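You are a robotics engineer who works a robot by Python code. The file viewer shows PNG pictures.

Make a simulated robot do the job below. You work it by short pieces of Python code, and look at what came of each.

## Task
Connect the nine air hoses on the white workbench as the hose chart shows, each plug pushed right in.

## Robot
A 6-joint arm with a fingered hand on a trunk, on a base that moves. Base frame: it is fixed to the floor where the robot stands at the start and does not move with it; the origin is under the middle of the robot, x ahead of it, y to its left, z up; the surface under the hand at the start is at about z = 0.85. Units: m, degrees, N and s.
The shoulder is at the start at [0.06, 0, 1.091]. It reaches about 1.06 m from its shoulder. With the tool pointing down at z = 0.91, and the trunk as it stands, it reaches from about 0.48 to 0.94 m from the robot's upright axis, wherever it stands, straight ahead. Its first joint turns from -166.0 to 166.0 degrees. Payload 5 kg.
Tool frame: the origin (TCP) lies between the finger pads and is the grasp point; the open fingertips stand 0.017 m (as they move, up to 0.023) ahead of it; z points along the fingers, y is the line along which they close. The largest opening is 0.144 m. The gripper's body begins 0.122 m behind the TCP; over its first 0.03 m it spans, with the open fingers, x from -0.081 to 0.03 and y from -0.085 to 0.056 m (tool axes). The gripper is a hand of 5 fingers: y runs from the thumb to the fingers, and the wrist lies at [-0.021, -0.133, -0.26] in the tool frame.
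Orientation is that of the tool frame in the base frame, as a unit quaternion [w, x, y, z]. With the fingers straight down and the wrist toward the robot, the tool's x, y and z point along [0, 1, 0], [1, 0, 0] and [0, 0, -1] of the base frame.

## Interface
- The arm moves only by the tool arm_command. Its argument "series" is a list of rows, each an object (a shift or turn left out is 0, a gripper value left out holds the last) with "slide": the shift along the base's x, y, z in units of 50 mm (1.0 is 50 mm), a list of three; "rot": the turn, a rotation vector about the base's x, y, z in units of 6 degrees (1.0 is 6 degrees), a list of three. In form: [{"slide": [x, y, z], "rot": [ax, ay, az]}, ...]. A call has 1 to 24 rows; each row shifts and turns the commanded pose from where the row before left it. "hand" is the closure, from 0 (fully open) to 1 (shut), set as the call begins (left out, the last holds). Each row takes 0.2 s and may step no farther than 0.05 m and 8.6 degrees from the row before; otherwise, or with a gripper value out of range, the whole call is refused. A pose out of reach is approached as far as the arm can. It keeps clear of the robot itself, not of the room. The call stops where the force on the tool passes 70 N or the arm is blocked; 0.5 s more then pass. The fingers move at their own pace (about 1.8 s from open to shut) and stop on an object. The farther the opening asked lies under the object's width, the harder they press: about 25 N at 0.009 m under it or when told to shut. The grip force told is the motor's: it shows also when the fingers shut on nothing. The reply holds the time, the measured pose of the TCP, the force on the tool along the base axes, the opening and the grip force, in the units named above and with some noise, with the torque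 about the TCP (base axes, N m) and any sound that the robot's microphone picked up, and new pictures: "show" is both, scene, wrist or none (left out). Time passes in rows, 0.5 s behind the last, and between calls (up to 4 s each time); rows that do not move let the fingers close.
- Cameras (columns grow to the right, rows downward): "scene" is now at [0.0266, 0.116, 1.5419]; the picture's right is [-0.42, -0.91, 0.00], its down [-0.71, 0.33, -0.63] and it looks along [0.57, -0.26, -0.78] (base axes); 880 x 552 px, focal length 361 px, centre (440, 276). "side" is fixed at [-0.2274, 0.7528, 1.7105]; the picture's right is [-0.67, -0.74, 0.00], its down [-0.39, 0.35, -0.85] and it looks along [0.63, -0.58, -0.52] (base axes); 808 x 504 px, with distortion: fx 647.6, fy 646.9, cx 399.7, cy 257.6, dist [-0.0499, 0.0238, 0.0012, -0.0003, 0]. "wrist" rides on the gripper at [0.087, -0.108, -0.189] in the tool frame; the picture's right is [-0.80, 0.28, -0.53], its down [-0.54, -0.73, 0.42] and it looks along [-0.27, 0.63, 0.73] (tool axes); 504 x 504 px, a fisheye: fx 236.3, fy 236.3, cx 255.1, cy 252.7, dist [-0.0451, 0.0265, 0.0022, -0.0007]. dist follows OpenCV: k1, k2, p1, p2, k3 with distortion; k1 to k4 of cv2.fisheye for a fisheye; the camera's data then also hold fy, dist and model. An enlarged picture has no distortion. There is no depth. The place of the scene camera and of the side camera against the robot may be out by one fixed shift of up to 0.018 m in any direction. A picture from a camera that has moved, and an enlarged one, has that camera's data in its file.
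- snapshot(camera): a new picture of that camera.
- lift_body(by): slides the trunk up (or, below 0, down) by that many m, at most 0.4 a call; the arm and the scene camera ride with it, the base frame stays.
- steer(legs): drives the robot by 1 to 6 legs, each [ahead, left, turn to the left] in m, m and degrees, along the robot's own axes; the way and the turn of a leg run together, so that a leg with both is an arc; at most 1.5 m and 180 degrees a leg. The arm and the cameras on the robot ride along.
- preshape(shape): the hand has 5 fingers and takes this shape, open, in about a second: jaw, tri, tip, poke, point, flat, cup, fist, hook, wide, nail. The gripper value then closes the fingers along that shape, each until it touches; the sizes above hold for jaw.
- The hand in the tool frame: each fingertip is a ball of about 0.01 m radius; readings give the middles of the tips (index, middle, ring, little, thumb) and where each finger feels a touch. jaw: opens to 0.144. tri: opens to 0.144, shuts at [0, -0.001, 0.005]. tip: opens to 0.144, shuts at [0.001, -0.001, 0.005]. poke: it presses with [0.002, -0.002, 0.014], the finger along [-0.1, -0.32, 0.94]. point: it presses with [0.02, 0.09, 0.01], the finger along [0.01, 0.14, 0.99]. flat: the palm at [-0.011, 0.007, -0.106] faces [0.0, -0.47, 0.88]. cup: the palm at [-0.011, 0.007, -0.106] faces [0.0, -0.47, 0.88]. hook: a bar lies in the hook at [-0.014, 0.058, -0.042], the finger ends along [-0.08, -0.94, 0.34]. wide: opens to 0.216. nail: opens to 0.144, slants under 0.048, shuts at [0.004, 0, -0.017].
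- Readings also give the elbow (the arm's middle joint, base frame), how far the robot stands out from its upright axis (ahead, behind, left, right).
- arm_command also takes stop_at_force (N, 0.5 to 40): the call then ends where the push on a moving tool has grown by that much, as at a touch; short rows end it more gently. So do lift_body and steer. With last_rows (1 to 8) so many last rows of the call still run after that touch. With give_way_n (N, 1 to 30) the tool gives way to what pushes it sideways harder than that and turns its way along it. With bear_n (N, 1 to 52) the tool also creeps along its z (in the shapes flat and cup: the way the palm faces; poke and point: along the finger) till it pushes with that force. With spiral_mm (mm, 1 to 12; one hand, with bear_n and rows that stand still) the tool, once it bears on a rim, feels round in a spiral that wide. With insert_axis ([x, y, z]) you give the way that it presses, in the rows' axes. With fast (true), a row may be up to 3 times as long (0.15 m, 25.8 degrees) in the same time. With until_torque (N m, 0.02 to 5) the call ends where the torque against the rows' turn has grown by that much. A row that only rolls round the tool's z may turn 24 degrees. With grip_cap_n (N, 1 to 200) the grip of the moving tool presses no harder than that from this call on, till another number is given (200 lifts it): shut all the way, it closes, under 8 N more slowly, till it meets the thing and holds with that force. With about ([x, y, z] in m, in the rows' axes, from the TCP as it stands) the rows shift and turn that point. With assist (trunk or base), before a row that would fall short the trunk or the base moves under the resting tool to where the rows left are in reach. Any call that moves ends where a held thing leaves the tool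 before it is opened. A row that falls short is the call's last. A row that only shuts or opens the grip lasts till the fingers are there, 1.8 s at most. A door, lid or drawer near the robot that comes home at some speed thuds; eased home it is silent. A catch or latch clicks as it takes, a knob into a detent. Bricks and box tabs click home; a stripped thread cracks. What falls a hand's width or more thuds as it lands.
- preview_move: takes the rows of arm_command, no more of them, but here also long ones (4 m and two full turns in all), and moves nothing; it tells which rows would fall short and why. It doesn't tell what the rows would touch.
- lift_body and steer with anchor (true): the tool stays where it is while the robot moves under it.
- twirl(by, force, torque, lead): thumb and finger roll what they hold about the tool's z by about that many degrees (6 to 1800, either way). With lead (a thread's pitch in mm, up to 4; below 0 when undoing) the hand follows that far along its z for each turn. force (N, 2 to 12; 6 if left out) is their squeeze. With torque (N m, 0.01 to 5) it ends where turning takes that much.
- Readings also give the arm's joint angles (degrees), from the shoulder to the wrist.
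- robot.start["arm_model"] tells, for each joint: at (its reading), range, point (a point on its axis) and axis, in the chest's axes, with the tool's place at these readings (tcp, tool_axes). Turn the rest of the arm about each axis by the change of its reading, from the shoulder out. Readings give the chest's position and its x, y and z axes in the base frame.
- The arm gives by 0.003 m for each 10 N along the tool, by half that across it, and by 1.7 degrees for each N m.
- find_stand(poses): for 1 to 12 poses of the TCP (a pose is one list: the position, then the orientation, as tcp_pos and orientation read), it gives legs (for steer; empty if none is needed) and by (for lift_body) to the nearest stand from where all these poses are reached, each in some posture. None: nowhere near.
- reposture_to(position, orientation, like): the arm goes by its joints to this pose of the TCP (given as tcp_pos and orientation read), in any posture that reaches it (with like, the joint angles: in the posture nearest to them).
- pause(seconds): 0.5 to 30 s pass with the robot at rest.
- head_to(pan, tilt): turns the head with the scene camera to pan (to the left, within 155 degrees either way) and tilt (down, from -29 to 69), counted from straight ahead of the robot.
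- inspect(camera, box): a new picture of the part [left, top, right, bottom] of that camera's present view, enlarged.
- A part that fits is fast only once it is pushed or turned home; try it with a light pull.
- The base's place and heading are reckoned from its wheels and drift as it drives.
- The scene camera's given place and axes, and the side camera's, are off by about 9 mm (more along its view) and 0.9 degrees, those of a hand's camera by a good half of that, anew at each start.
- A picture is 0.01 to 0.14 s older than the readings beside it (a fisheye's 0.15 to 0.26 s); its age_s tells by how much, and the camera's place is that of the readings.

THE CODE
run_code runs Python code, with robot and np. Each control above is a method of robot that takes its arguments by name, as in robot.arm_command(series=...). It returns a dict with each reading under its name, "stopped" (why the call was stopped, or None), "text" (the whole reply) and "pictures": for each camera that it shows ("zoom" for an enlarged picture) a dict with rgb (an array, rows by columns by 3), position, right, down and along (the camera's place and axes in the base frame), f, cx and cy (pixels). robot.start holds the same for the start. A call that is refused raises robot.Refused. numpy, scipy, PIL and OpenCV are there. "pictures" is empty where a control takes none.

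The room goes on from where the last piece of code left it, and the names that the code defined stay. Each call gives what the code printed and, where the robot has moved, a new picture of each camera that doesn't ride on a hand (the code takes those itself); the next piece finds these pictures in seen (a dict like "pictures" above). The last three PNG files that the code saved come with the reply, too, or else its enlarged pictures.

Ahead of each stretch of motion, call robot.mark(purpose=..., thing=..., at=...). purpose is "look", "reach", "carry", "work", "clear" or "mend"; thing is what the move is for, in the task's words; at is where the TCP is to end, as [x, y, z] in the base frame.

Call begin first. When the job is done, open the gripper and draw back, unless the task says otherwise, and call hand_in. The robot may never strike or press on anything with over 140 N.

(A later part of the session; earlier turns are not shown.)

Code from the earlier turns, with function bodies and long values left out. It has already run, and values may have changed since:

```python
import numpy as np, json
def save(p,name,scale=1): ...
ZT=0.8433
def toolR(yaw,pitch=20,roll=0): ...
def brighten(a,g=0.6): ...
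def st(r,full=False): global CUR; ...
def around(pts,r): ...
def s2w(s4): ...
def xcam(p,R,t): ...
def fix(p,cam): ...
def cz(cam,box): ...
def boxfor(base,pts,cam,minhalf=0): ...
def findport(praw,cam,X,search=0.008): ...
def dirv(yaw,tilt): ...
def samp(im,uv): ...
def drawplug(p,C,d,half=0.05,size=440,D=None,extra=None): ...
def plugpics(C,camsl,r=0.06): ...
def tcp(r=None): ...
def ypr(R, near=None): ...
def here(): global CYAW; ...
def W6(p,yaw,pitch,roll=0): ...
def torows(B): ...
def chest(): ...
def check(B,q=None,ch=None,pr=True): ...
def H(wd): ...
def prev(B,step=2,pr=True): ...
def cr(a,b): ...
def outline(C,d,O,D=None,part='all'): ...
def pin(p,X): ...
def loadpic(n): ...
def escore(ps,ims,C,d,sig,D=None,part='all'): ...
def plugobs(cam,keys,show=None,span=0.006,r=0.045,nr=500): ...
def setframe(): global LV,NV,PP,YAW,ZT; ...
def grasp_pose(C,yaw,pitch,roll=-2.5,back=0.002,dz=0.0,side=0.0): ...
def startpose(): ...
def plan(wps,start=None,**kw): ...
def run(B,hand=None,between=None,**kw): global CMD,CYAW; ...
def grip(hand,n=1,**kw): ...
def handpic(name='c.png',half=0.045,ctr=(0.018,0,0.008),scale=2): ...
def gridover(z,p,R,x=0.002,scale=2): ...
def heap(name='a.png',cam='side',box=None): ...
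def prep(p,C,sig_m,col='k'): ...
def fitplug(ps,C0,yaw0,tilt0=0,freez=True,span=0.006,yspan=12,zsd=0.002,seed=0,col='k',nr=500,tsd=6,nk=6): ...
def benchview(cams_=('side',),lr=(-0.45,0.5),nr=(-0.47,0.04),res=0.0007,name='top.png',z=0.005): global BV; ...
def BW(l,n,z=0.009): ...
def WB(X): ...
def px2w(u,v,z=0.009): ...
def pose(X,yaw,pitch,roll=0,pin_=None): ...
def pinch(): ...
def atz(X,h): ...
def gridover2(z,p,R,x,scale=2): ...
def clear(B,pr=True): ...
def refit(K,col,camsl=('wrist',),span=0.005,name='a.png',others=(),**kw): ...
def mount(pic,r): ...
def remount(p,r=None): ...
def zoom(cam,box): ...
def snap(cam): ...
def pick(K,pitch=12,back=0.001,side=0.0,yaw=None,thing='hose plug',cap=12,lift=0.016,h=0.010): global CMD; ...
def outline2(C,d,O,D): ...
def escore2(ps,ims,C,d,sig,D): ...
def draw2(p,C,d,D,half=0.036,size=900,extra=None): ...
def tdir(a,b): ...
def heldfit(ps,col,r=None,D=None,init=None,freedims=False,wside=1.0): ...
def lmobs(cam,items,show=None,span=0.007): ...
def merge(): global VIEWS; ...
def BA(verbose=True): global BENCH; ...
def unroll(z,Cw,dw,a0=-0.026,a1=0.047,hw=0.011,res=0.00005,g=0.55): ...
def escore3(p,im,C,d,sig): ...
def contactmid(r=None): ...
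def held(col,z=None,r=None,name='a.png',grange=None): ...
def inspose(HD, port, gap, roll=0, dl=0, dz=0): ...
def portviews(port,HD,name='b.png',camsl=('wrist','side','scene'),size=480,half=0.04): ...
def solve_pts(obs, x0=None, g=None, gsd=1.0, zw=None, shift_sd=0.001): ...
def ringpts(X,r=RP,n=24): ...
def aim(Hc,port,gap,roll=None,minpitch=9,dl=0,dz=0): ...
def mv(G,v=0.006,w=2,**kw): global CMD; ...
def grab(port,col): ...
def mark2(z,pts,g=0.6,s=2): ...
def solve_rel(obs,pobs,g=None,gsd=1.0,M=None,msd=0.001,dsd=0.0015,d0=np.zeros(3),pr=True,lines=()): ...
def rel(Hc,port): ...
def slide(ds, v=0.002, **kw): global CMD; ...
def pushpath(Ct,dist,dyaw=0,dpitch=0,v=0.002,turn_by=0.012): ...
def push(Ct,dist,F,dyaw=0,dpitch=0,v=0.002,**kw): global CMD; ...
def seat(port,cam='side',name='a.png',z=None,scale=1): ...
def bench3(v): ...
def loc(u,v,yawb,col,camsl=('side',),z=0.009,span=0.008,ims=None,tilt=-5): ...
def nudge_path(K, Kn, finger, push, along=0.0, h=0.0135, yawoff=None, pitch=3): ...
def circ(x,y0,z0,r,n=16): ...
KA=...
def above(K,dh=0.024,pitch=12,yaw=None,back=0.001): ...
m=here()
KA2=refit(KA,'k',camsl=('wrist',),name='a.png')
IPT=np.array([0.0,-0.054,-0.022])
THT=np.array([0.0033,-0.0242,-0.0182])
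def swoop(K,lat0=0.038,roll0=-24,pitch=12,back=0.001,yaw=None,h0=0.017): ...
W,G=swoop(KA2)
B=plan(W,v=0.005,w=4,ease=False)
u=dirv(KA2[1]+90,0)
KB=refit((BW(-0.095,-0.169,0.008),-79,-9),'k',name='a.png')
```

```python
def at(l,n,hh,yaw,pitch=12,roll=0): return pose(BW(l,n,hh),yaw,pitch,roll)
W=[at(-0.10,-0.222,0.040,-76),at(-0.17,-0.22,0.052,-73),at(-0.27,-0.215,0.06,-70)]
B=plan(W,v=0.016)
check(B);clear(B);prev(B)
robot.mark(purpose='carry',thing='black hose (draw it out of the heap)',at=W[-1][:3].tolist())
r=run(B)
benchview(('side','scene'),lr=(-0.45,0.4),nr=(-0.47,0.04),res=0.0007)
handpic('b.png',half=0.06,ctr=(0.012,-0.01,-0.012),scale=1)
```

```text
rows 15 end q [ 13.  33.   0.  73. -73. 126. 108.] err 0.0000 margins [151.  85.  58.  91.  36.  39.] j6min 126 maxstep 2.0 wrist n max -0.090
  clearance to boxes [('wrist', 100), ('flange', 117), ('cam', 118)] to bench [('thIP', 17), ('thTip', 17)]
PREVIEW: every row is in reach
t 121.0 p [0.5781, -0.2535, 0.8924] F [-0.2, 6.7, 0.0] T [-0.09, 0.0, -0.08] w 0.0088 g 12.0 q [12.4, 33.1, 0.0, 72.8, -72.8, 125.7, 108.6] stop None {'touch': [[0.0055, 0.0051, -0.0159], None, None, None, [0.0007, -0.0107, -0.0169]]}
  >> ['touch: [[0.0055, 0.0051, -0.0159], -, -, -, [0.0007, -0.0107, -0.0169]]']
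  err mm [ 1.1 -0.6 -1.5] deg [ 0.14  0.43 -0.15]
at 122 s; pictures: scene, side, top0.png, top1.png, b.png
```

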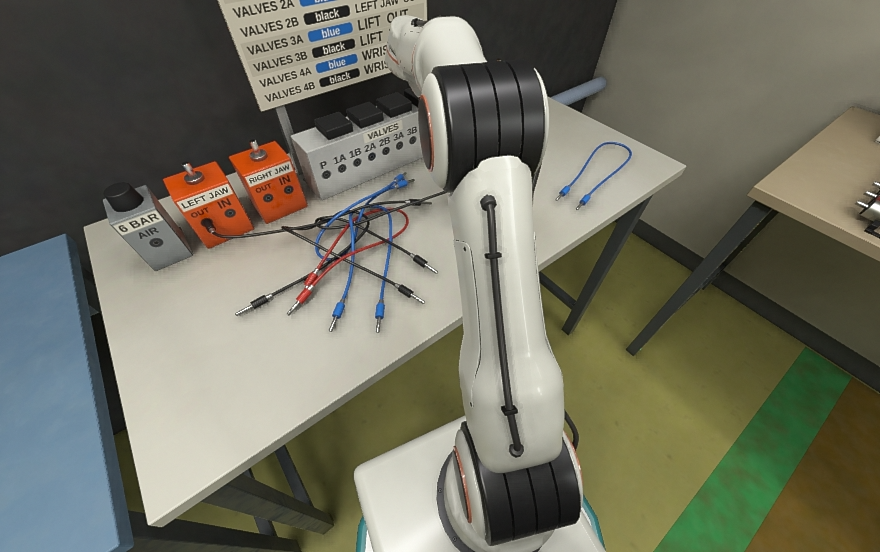

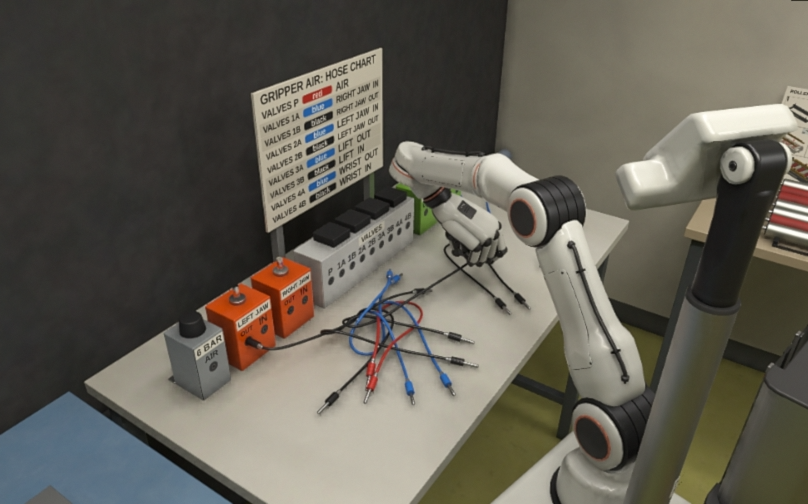

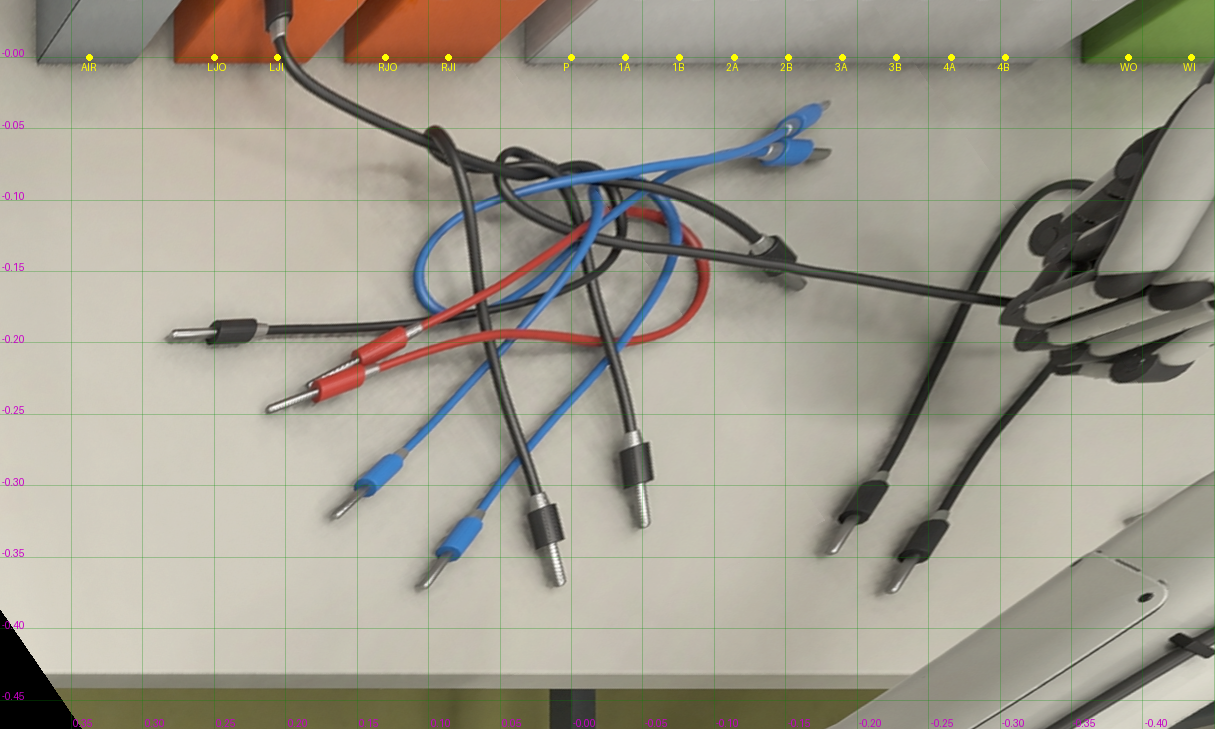

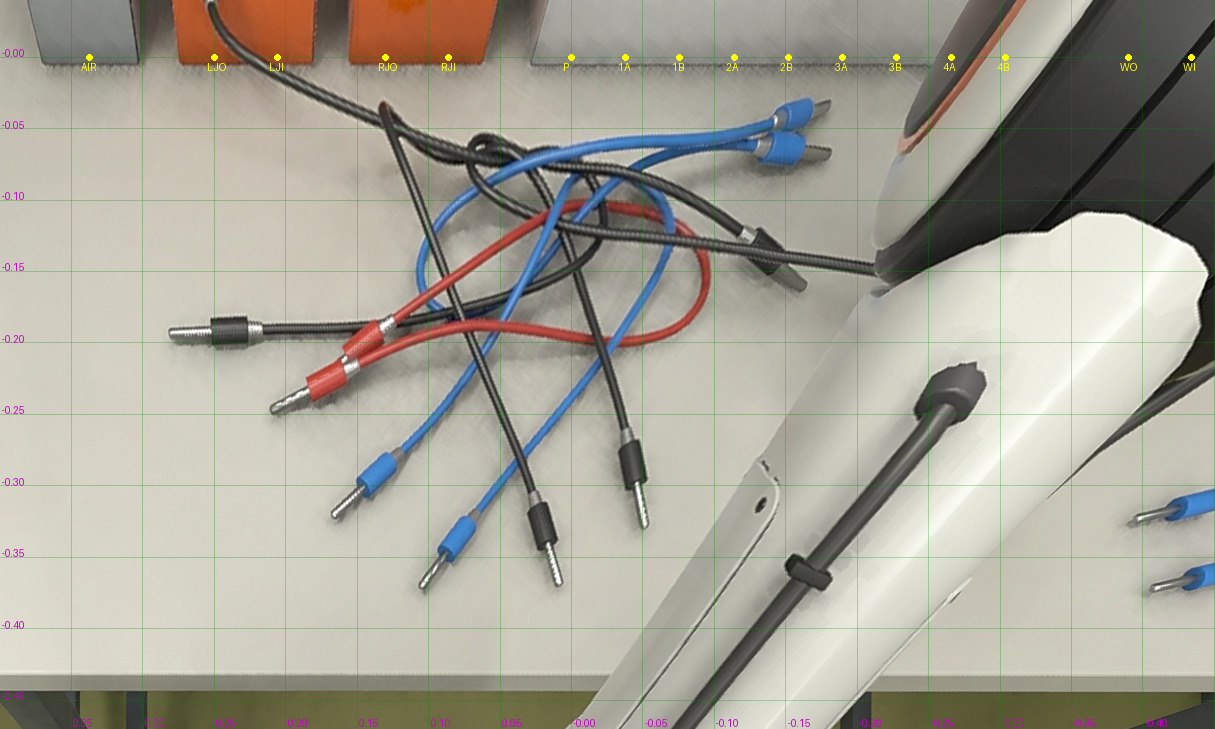

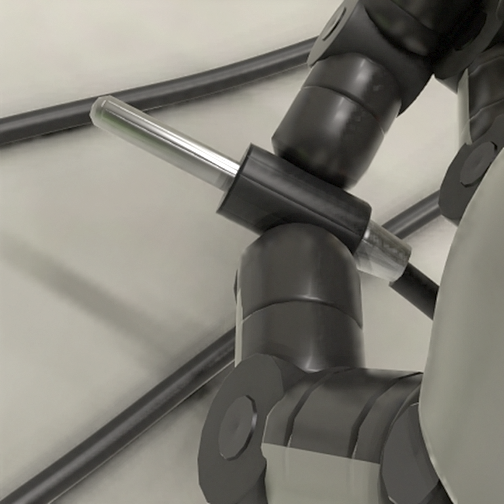

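```python
for cam,nm in (('side','a.png'),('scene','b.png')):
    base=snap(cam);z=cz(cam,boxfor(base,around(BW(0.02,-0.13,0.025),0.115),cam,20));save(brighten(z['rgb'],0.65),nm,1.8)
base=snap('wrist');save(base,'c.png',2)
```

```text
at 122 s; pictures: a.png, b.png, c.png
```

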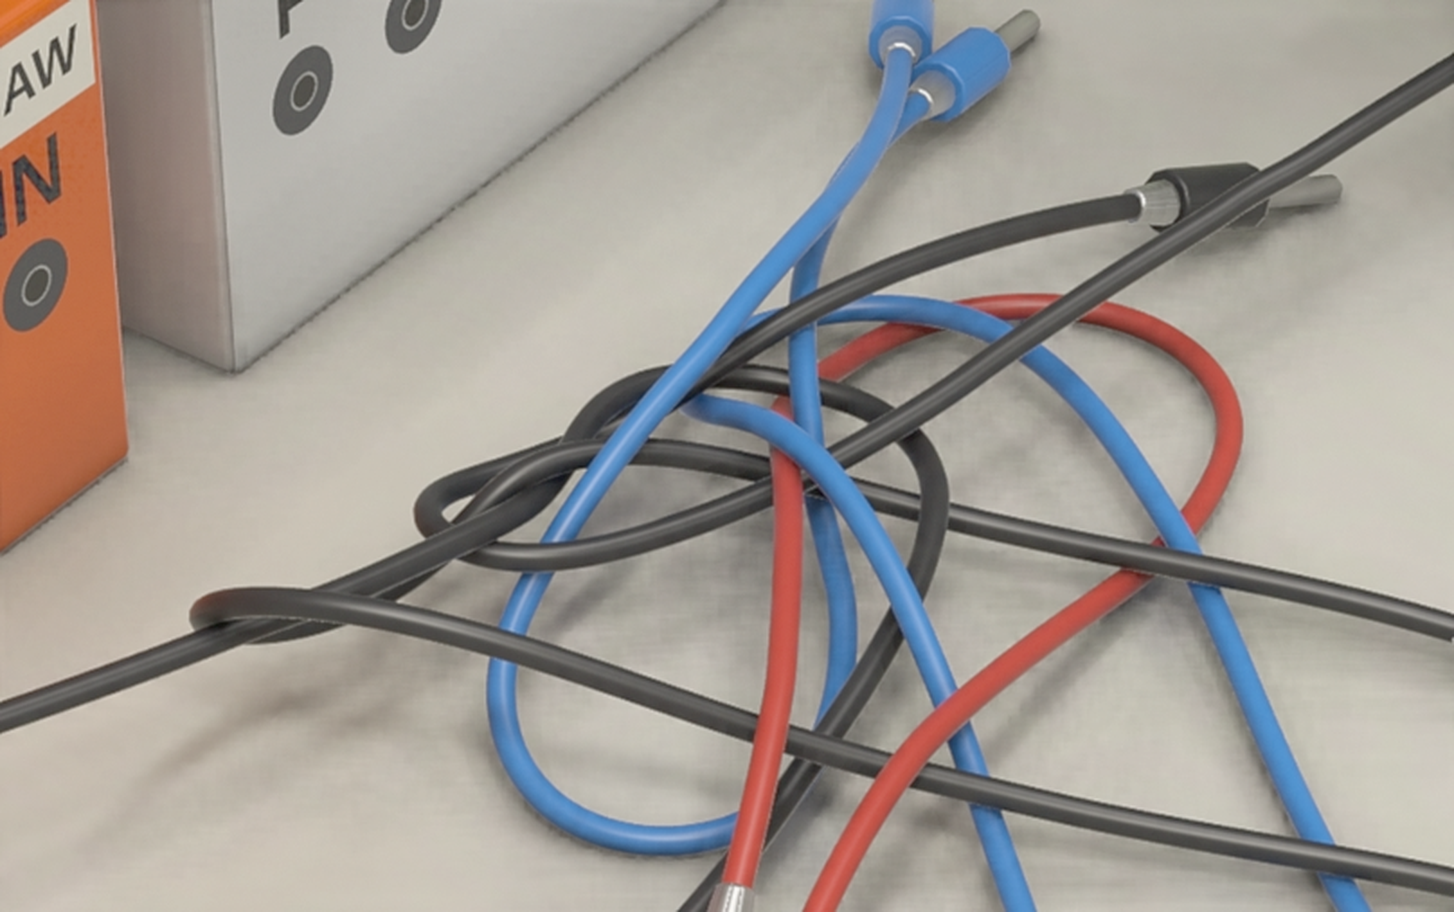

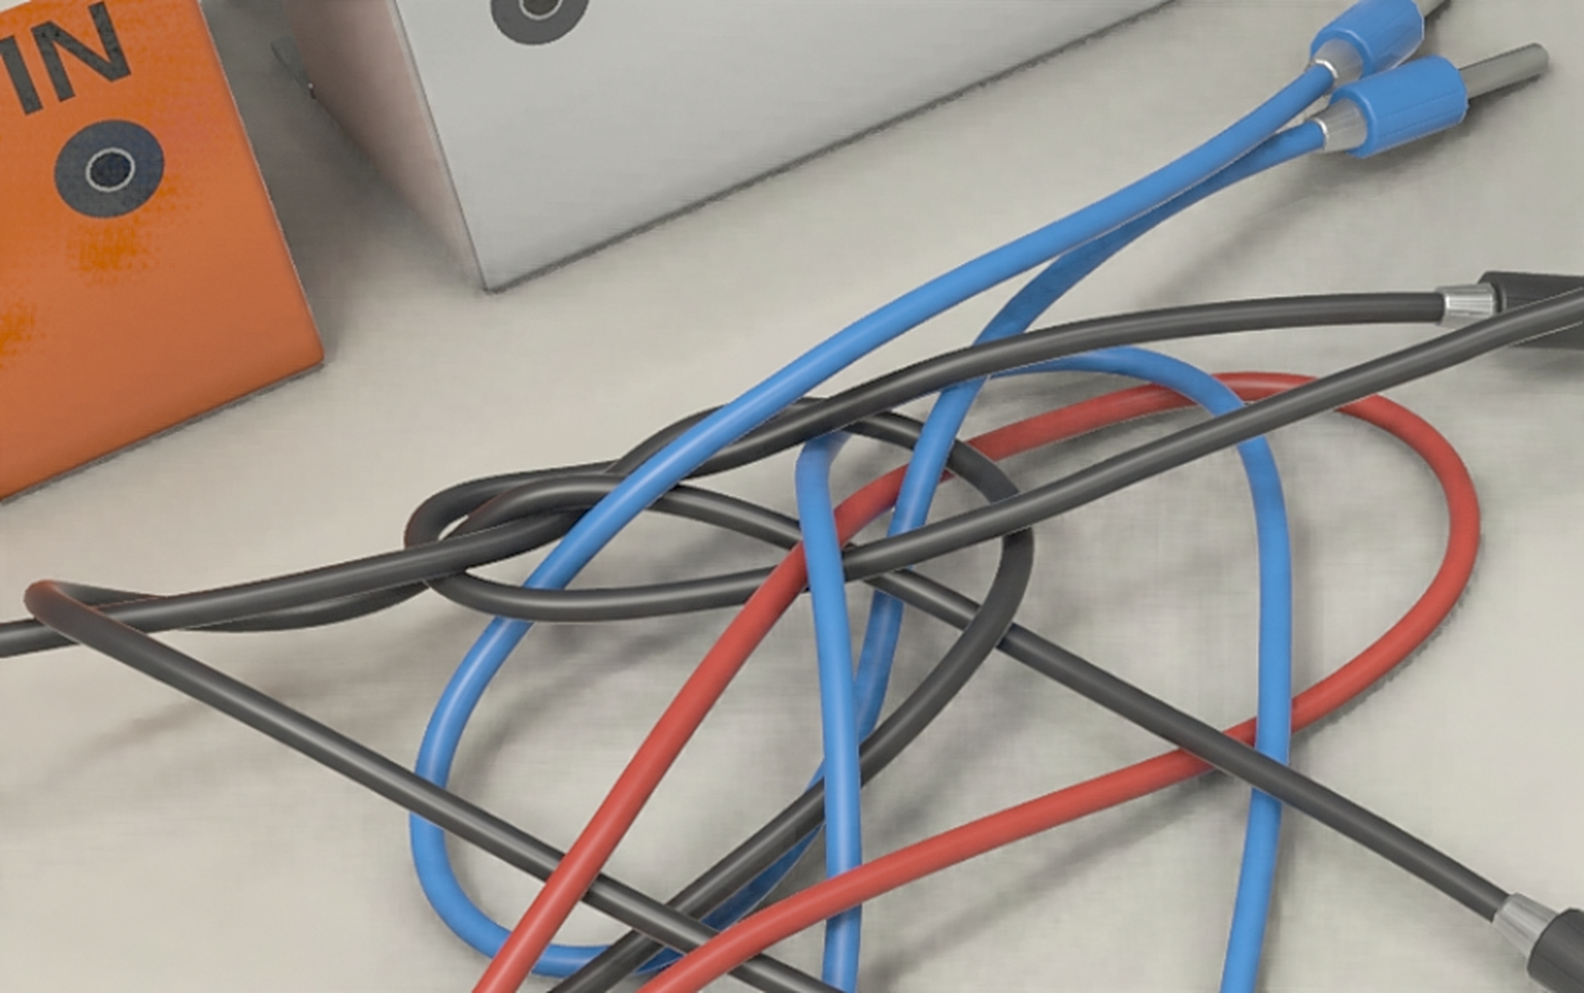

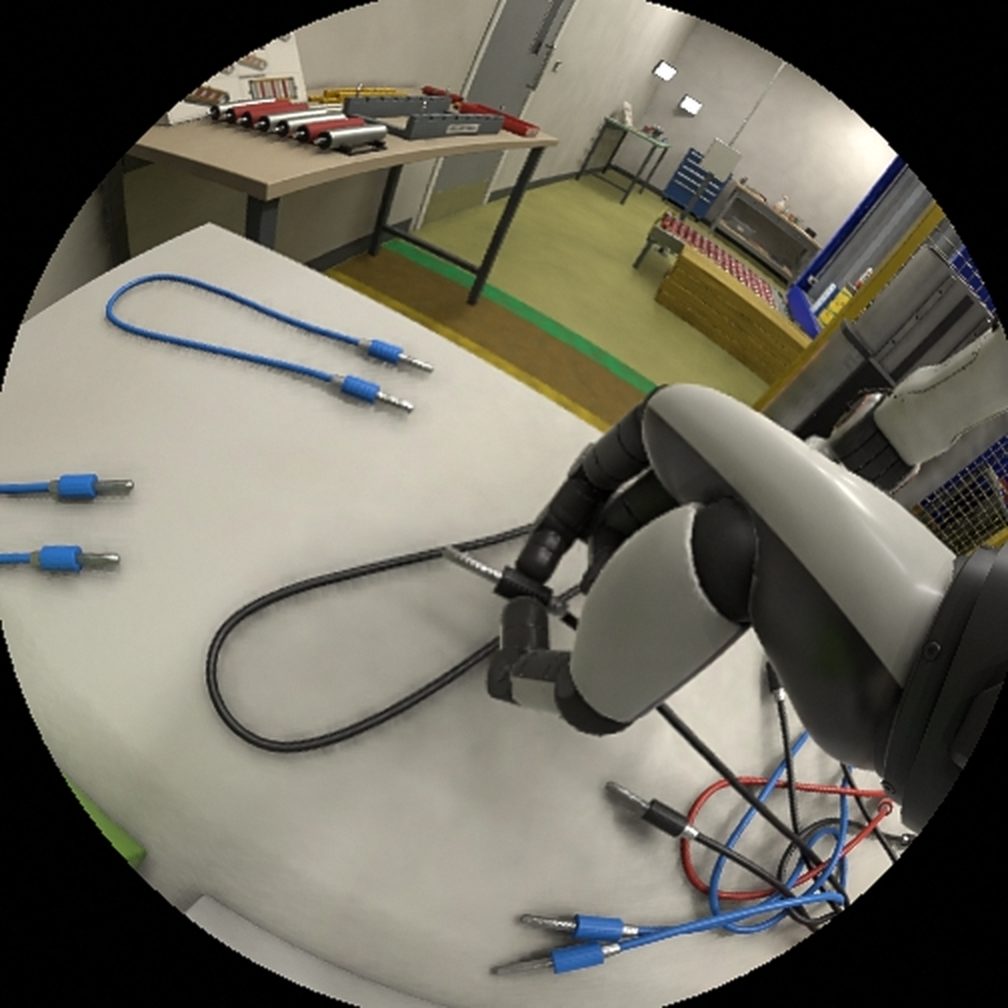

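```python
r=st(robot.pause(seconds=1.0))
for cam,nm in (('side','a.png'),('scene','b.png')):
    base=snap(cam);z=cz(cam,boxfor(base,around(BW(0.03,-0.10,0.035),0.06),cam,20));save(brighten(z['rgb'],0.55),nm,1.6)
```

```text
t 122.8 p [0.5791, -0.2539, 0.8933] F [0.1, 4.2, -0.2] T [-0.09, 0.0, -0.03] w 0.0088 g 11.9 q [12.4, 33.1, 0.0, 72.8, -72.8, 125.6, 108.7] stop None {'touch': [[0.0046, 0.0053, -0.0161], None, None, None, [0.0006, -0.0104, -0.0167]]}
at 123 s; pictures: scene, side, a.png, b.png
```

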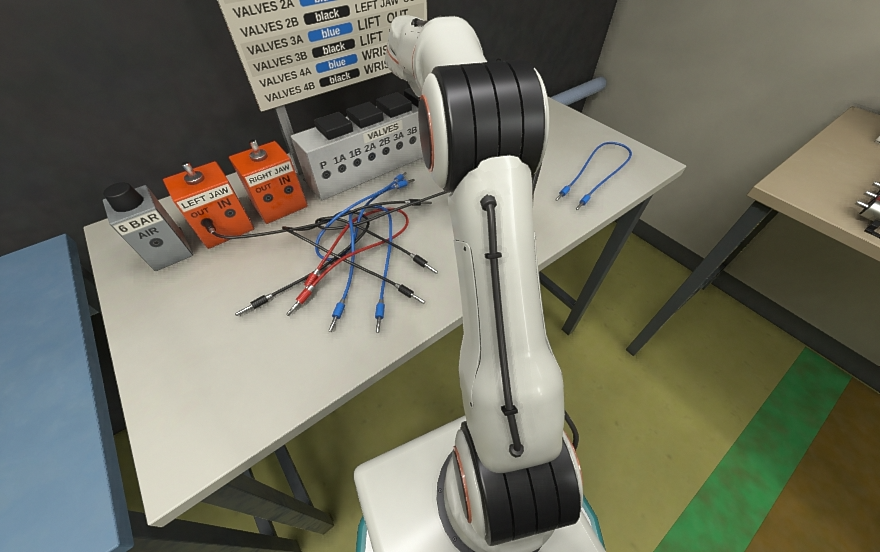

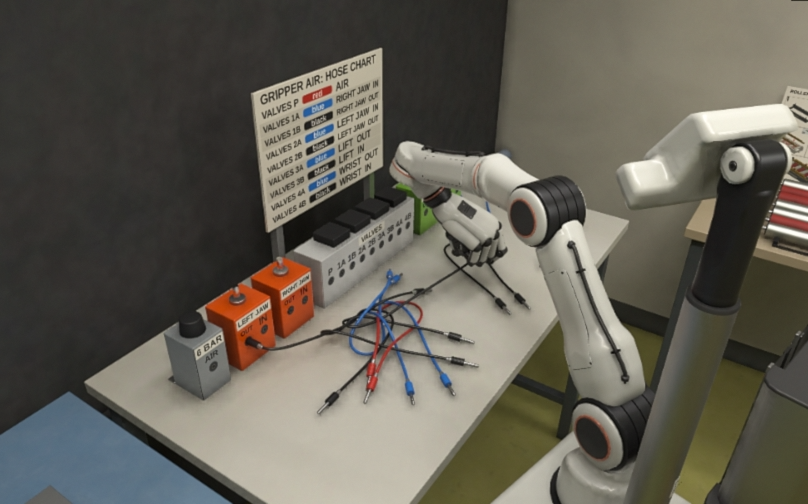

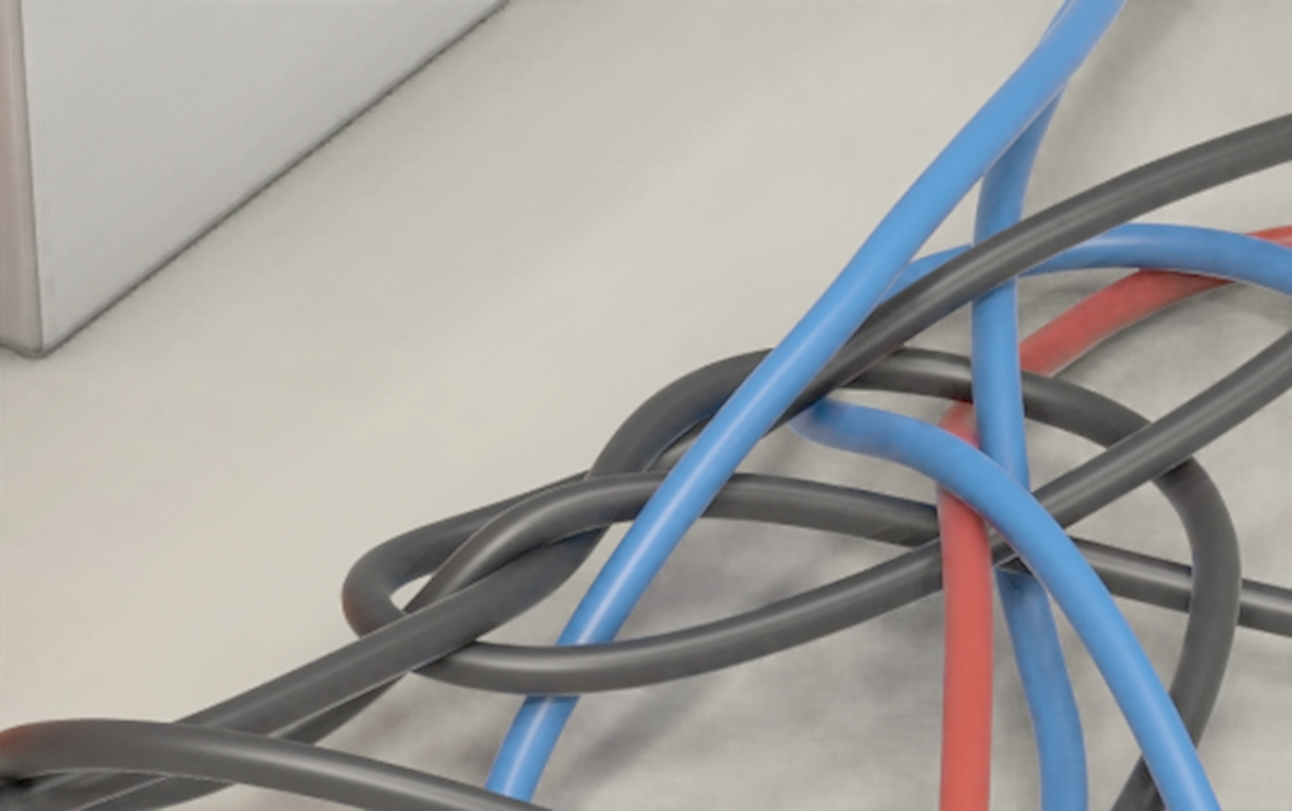

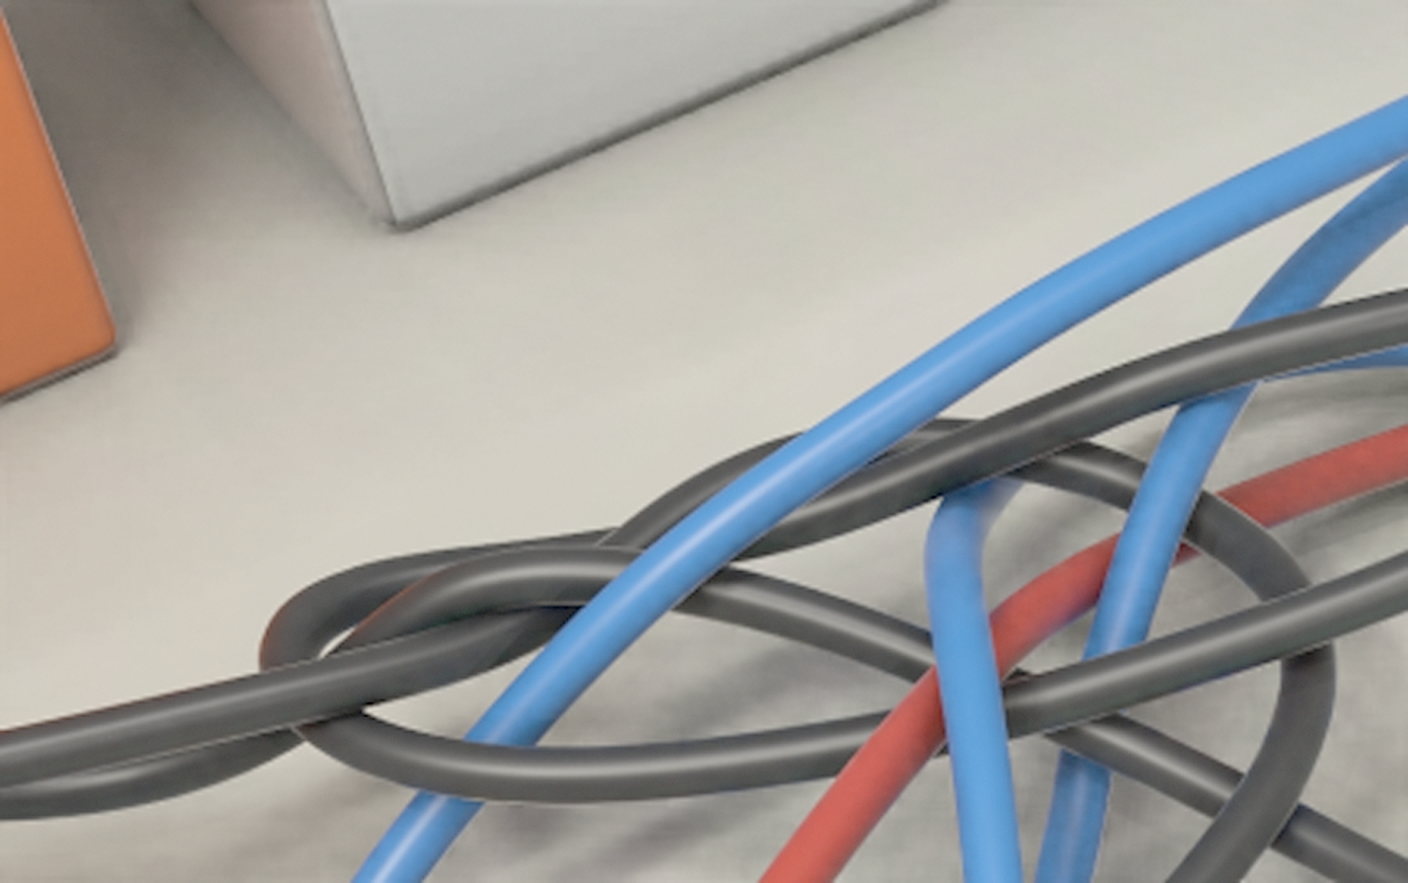

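```python
W=[at(-0.30,-0.245,0.05,-80),at(-0.355,-0.285,0.045,-90)]
B=plan(W,v=0.005,ease=False)
check(B);clear(B);prev(B)
robot.mark(purpose='carry',thing='black hose (draw it out of the heap)',at=W[-1][:3].tolist())
r=run(B,stop_at_force=5,grip_cap_n=18)
print(WB(pinch()))
benchview(('side',),lr=(-0.45,0.4),nr=(-0.47,0.04),res=0.0007)
handpic('b.png',half=0.06,ctr=(0.012,-0.01,-0.012),scale=1)
base=snap('scene');z=cz('scene',boxfor(base,around(BW(0.0,-0.14,0.025),0.115),'scene',20));save(brighten(z['rgb'],0.65),'a.png',1.5)
```

```text
rows 23 end q [ 25.  39.   0.  65. -74. 134. 109.] err 0.0000 margins [139.  79.  63.  90.  30.  61.] j6min 126 maxstep 1.0 wrist n max -0.092
  clearance to boxes [('wrist', 123), ('cam', 127), ('flange', 133)] to bench [('thIP', 35), ('thTip', 35)]
PREVIEW: every row is in reach
t 127.7 p [0.5292, -0.3505, 0.8782] F [1.1, 8.2, -0.5] T [-0.13, 0.06, -0.07] w 0.0072 g 17.4 q [24.5, 39.0, 0.0, 65.4, -74.1, 133.4, 109.6] stop None {'touch': [[0.0047, 0.0059, -0.0153], None, None, None, [0.0009, -0.0085, -0.0158]]}
  >> ['touch: [[0.0047, 0.0059, -0.0153], -, -, -, [0.0009, -0.0085, -0.0158]]']
  err mm [ 1.1  0.7 -0.7] deg [ 0.48  0.1  -0.13]
[-0.3545 -0.2838  0.0443]
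at 130 s; pictures: scene, side, top0.png, b.png, a.png
```

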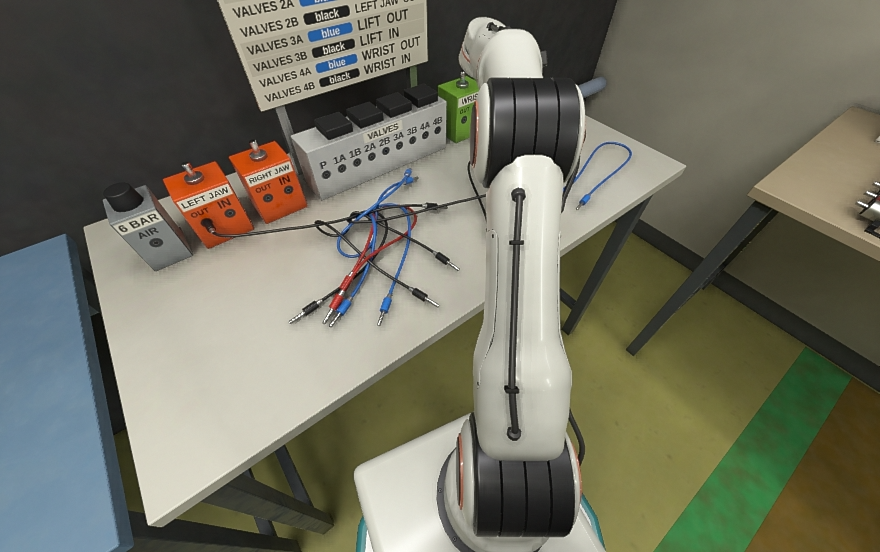

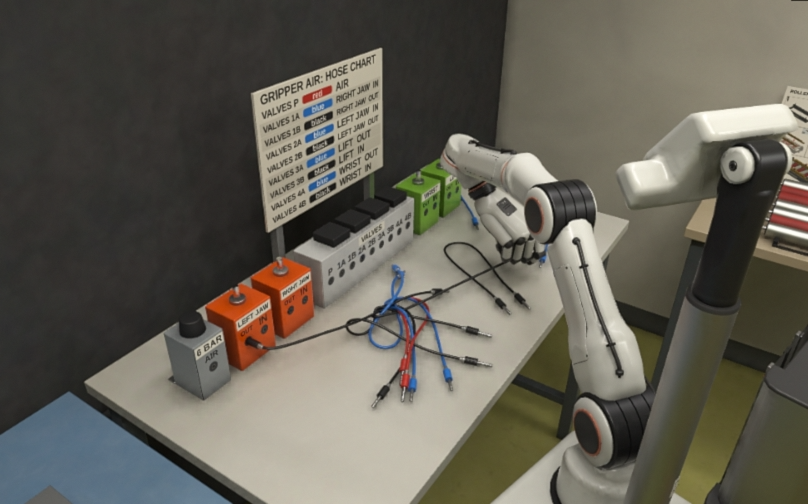

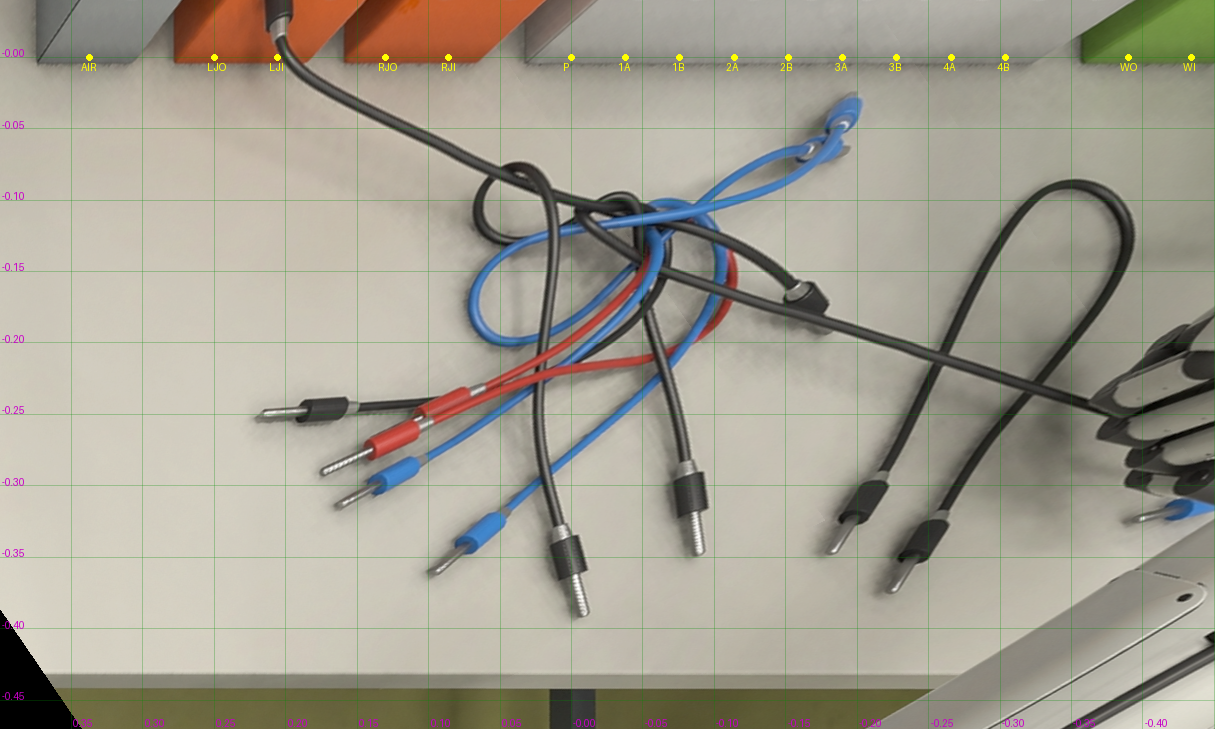

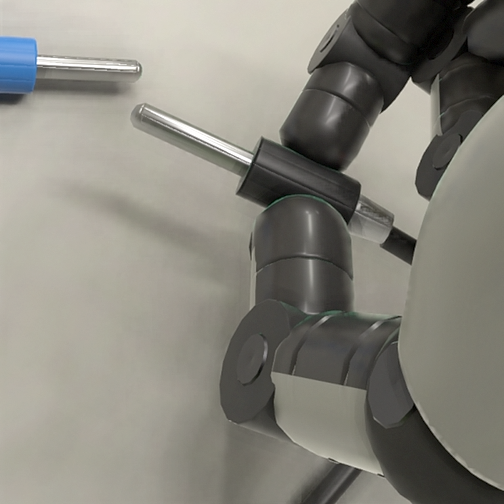

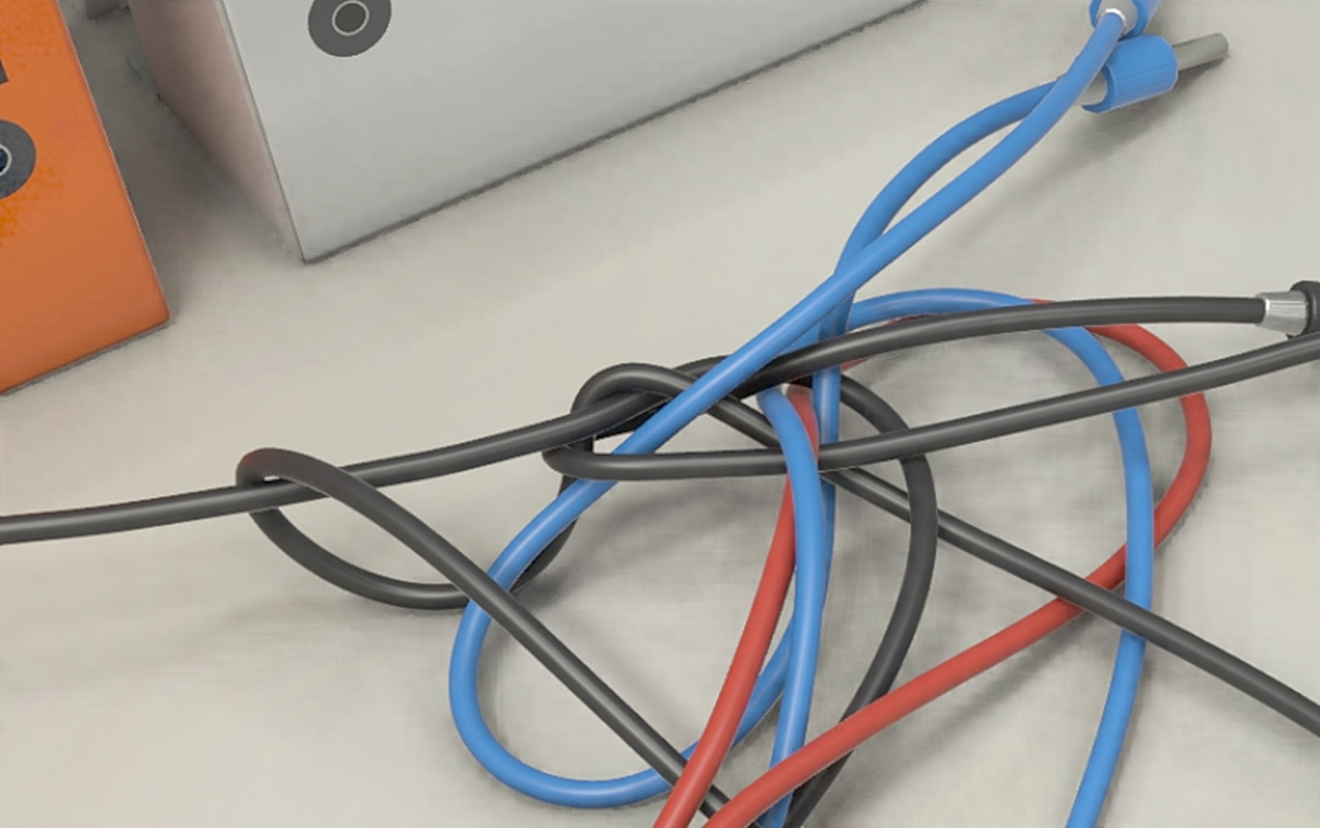

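```python
for cam,nm in (('side','a.png'),('scene','b.png')):
    base=snap(cam);z=cz(cam,boxfor(base,around(BW(-0.02,-0.135,0.035),0.06),cam,20));save(brighten(z['rgb'],0.55),nm,1.7)
base=snap('side');z=cz('side',boxfor(base,around(BW(0.0,-0.2,0.02),0.17),'side',20));save(brighten(z['rgb'],0.7),'c.png',1.8)
```

```text
at 130 s; pictures: a.png, b.png, c.png
```

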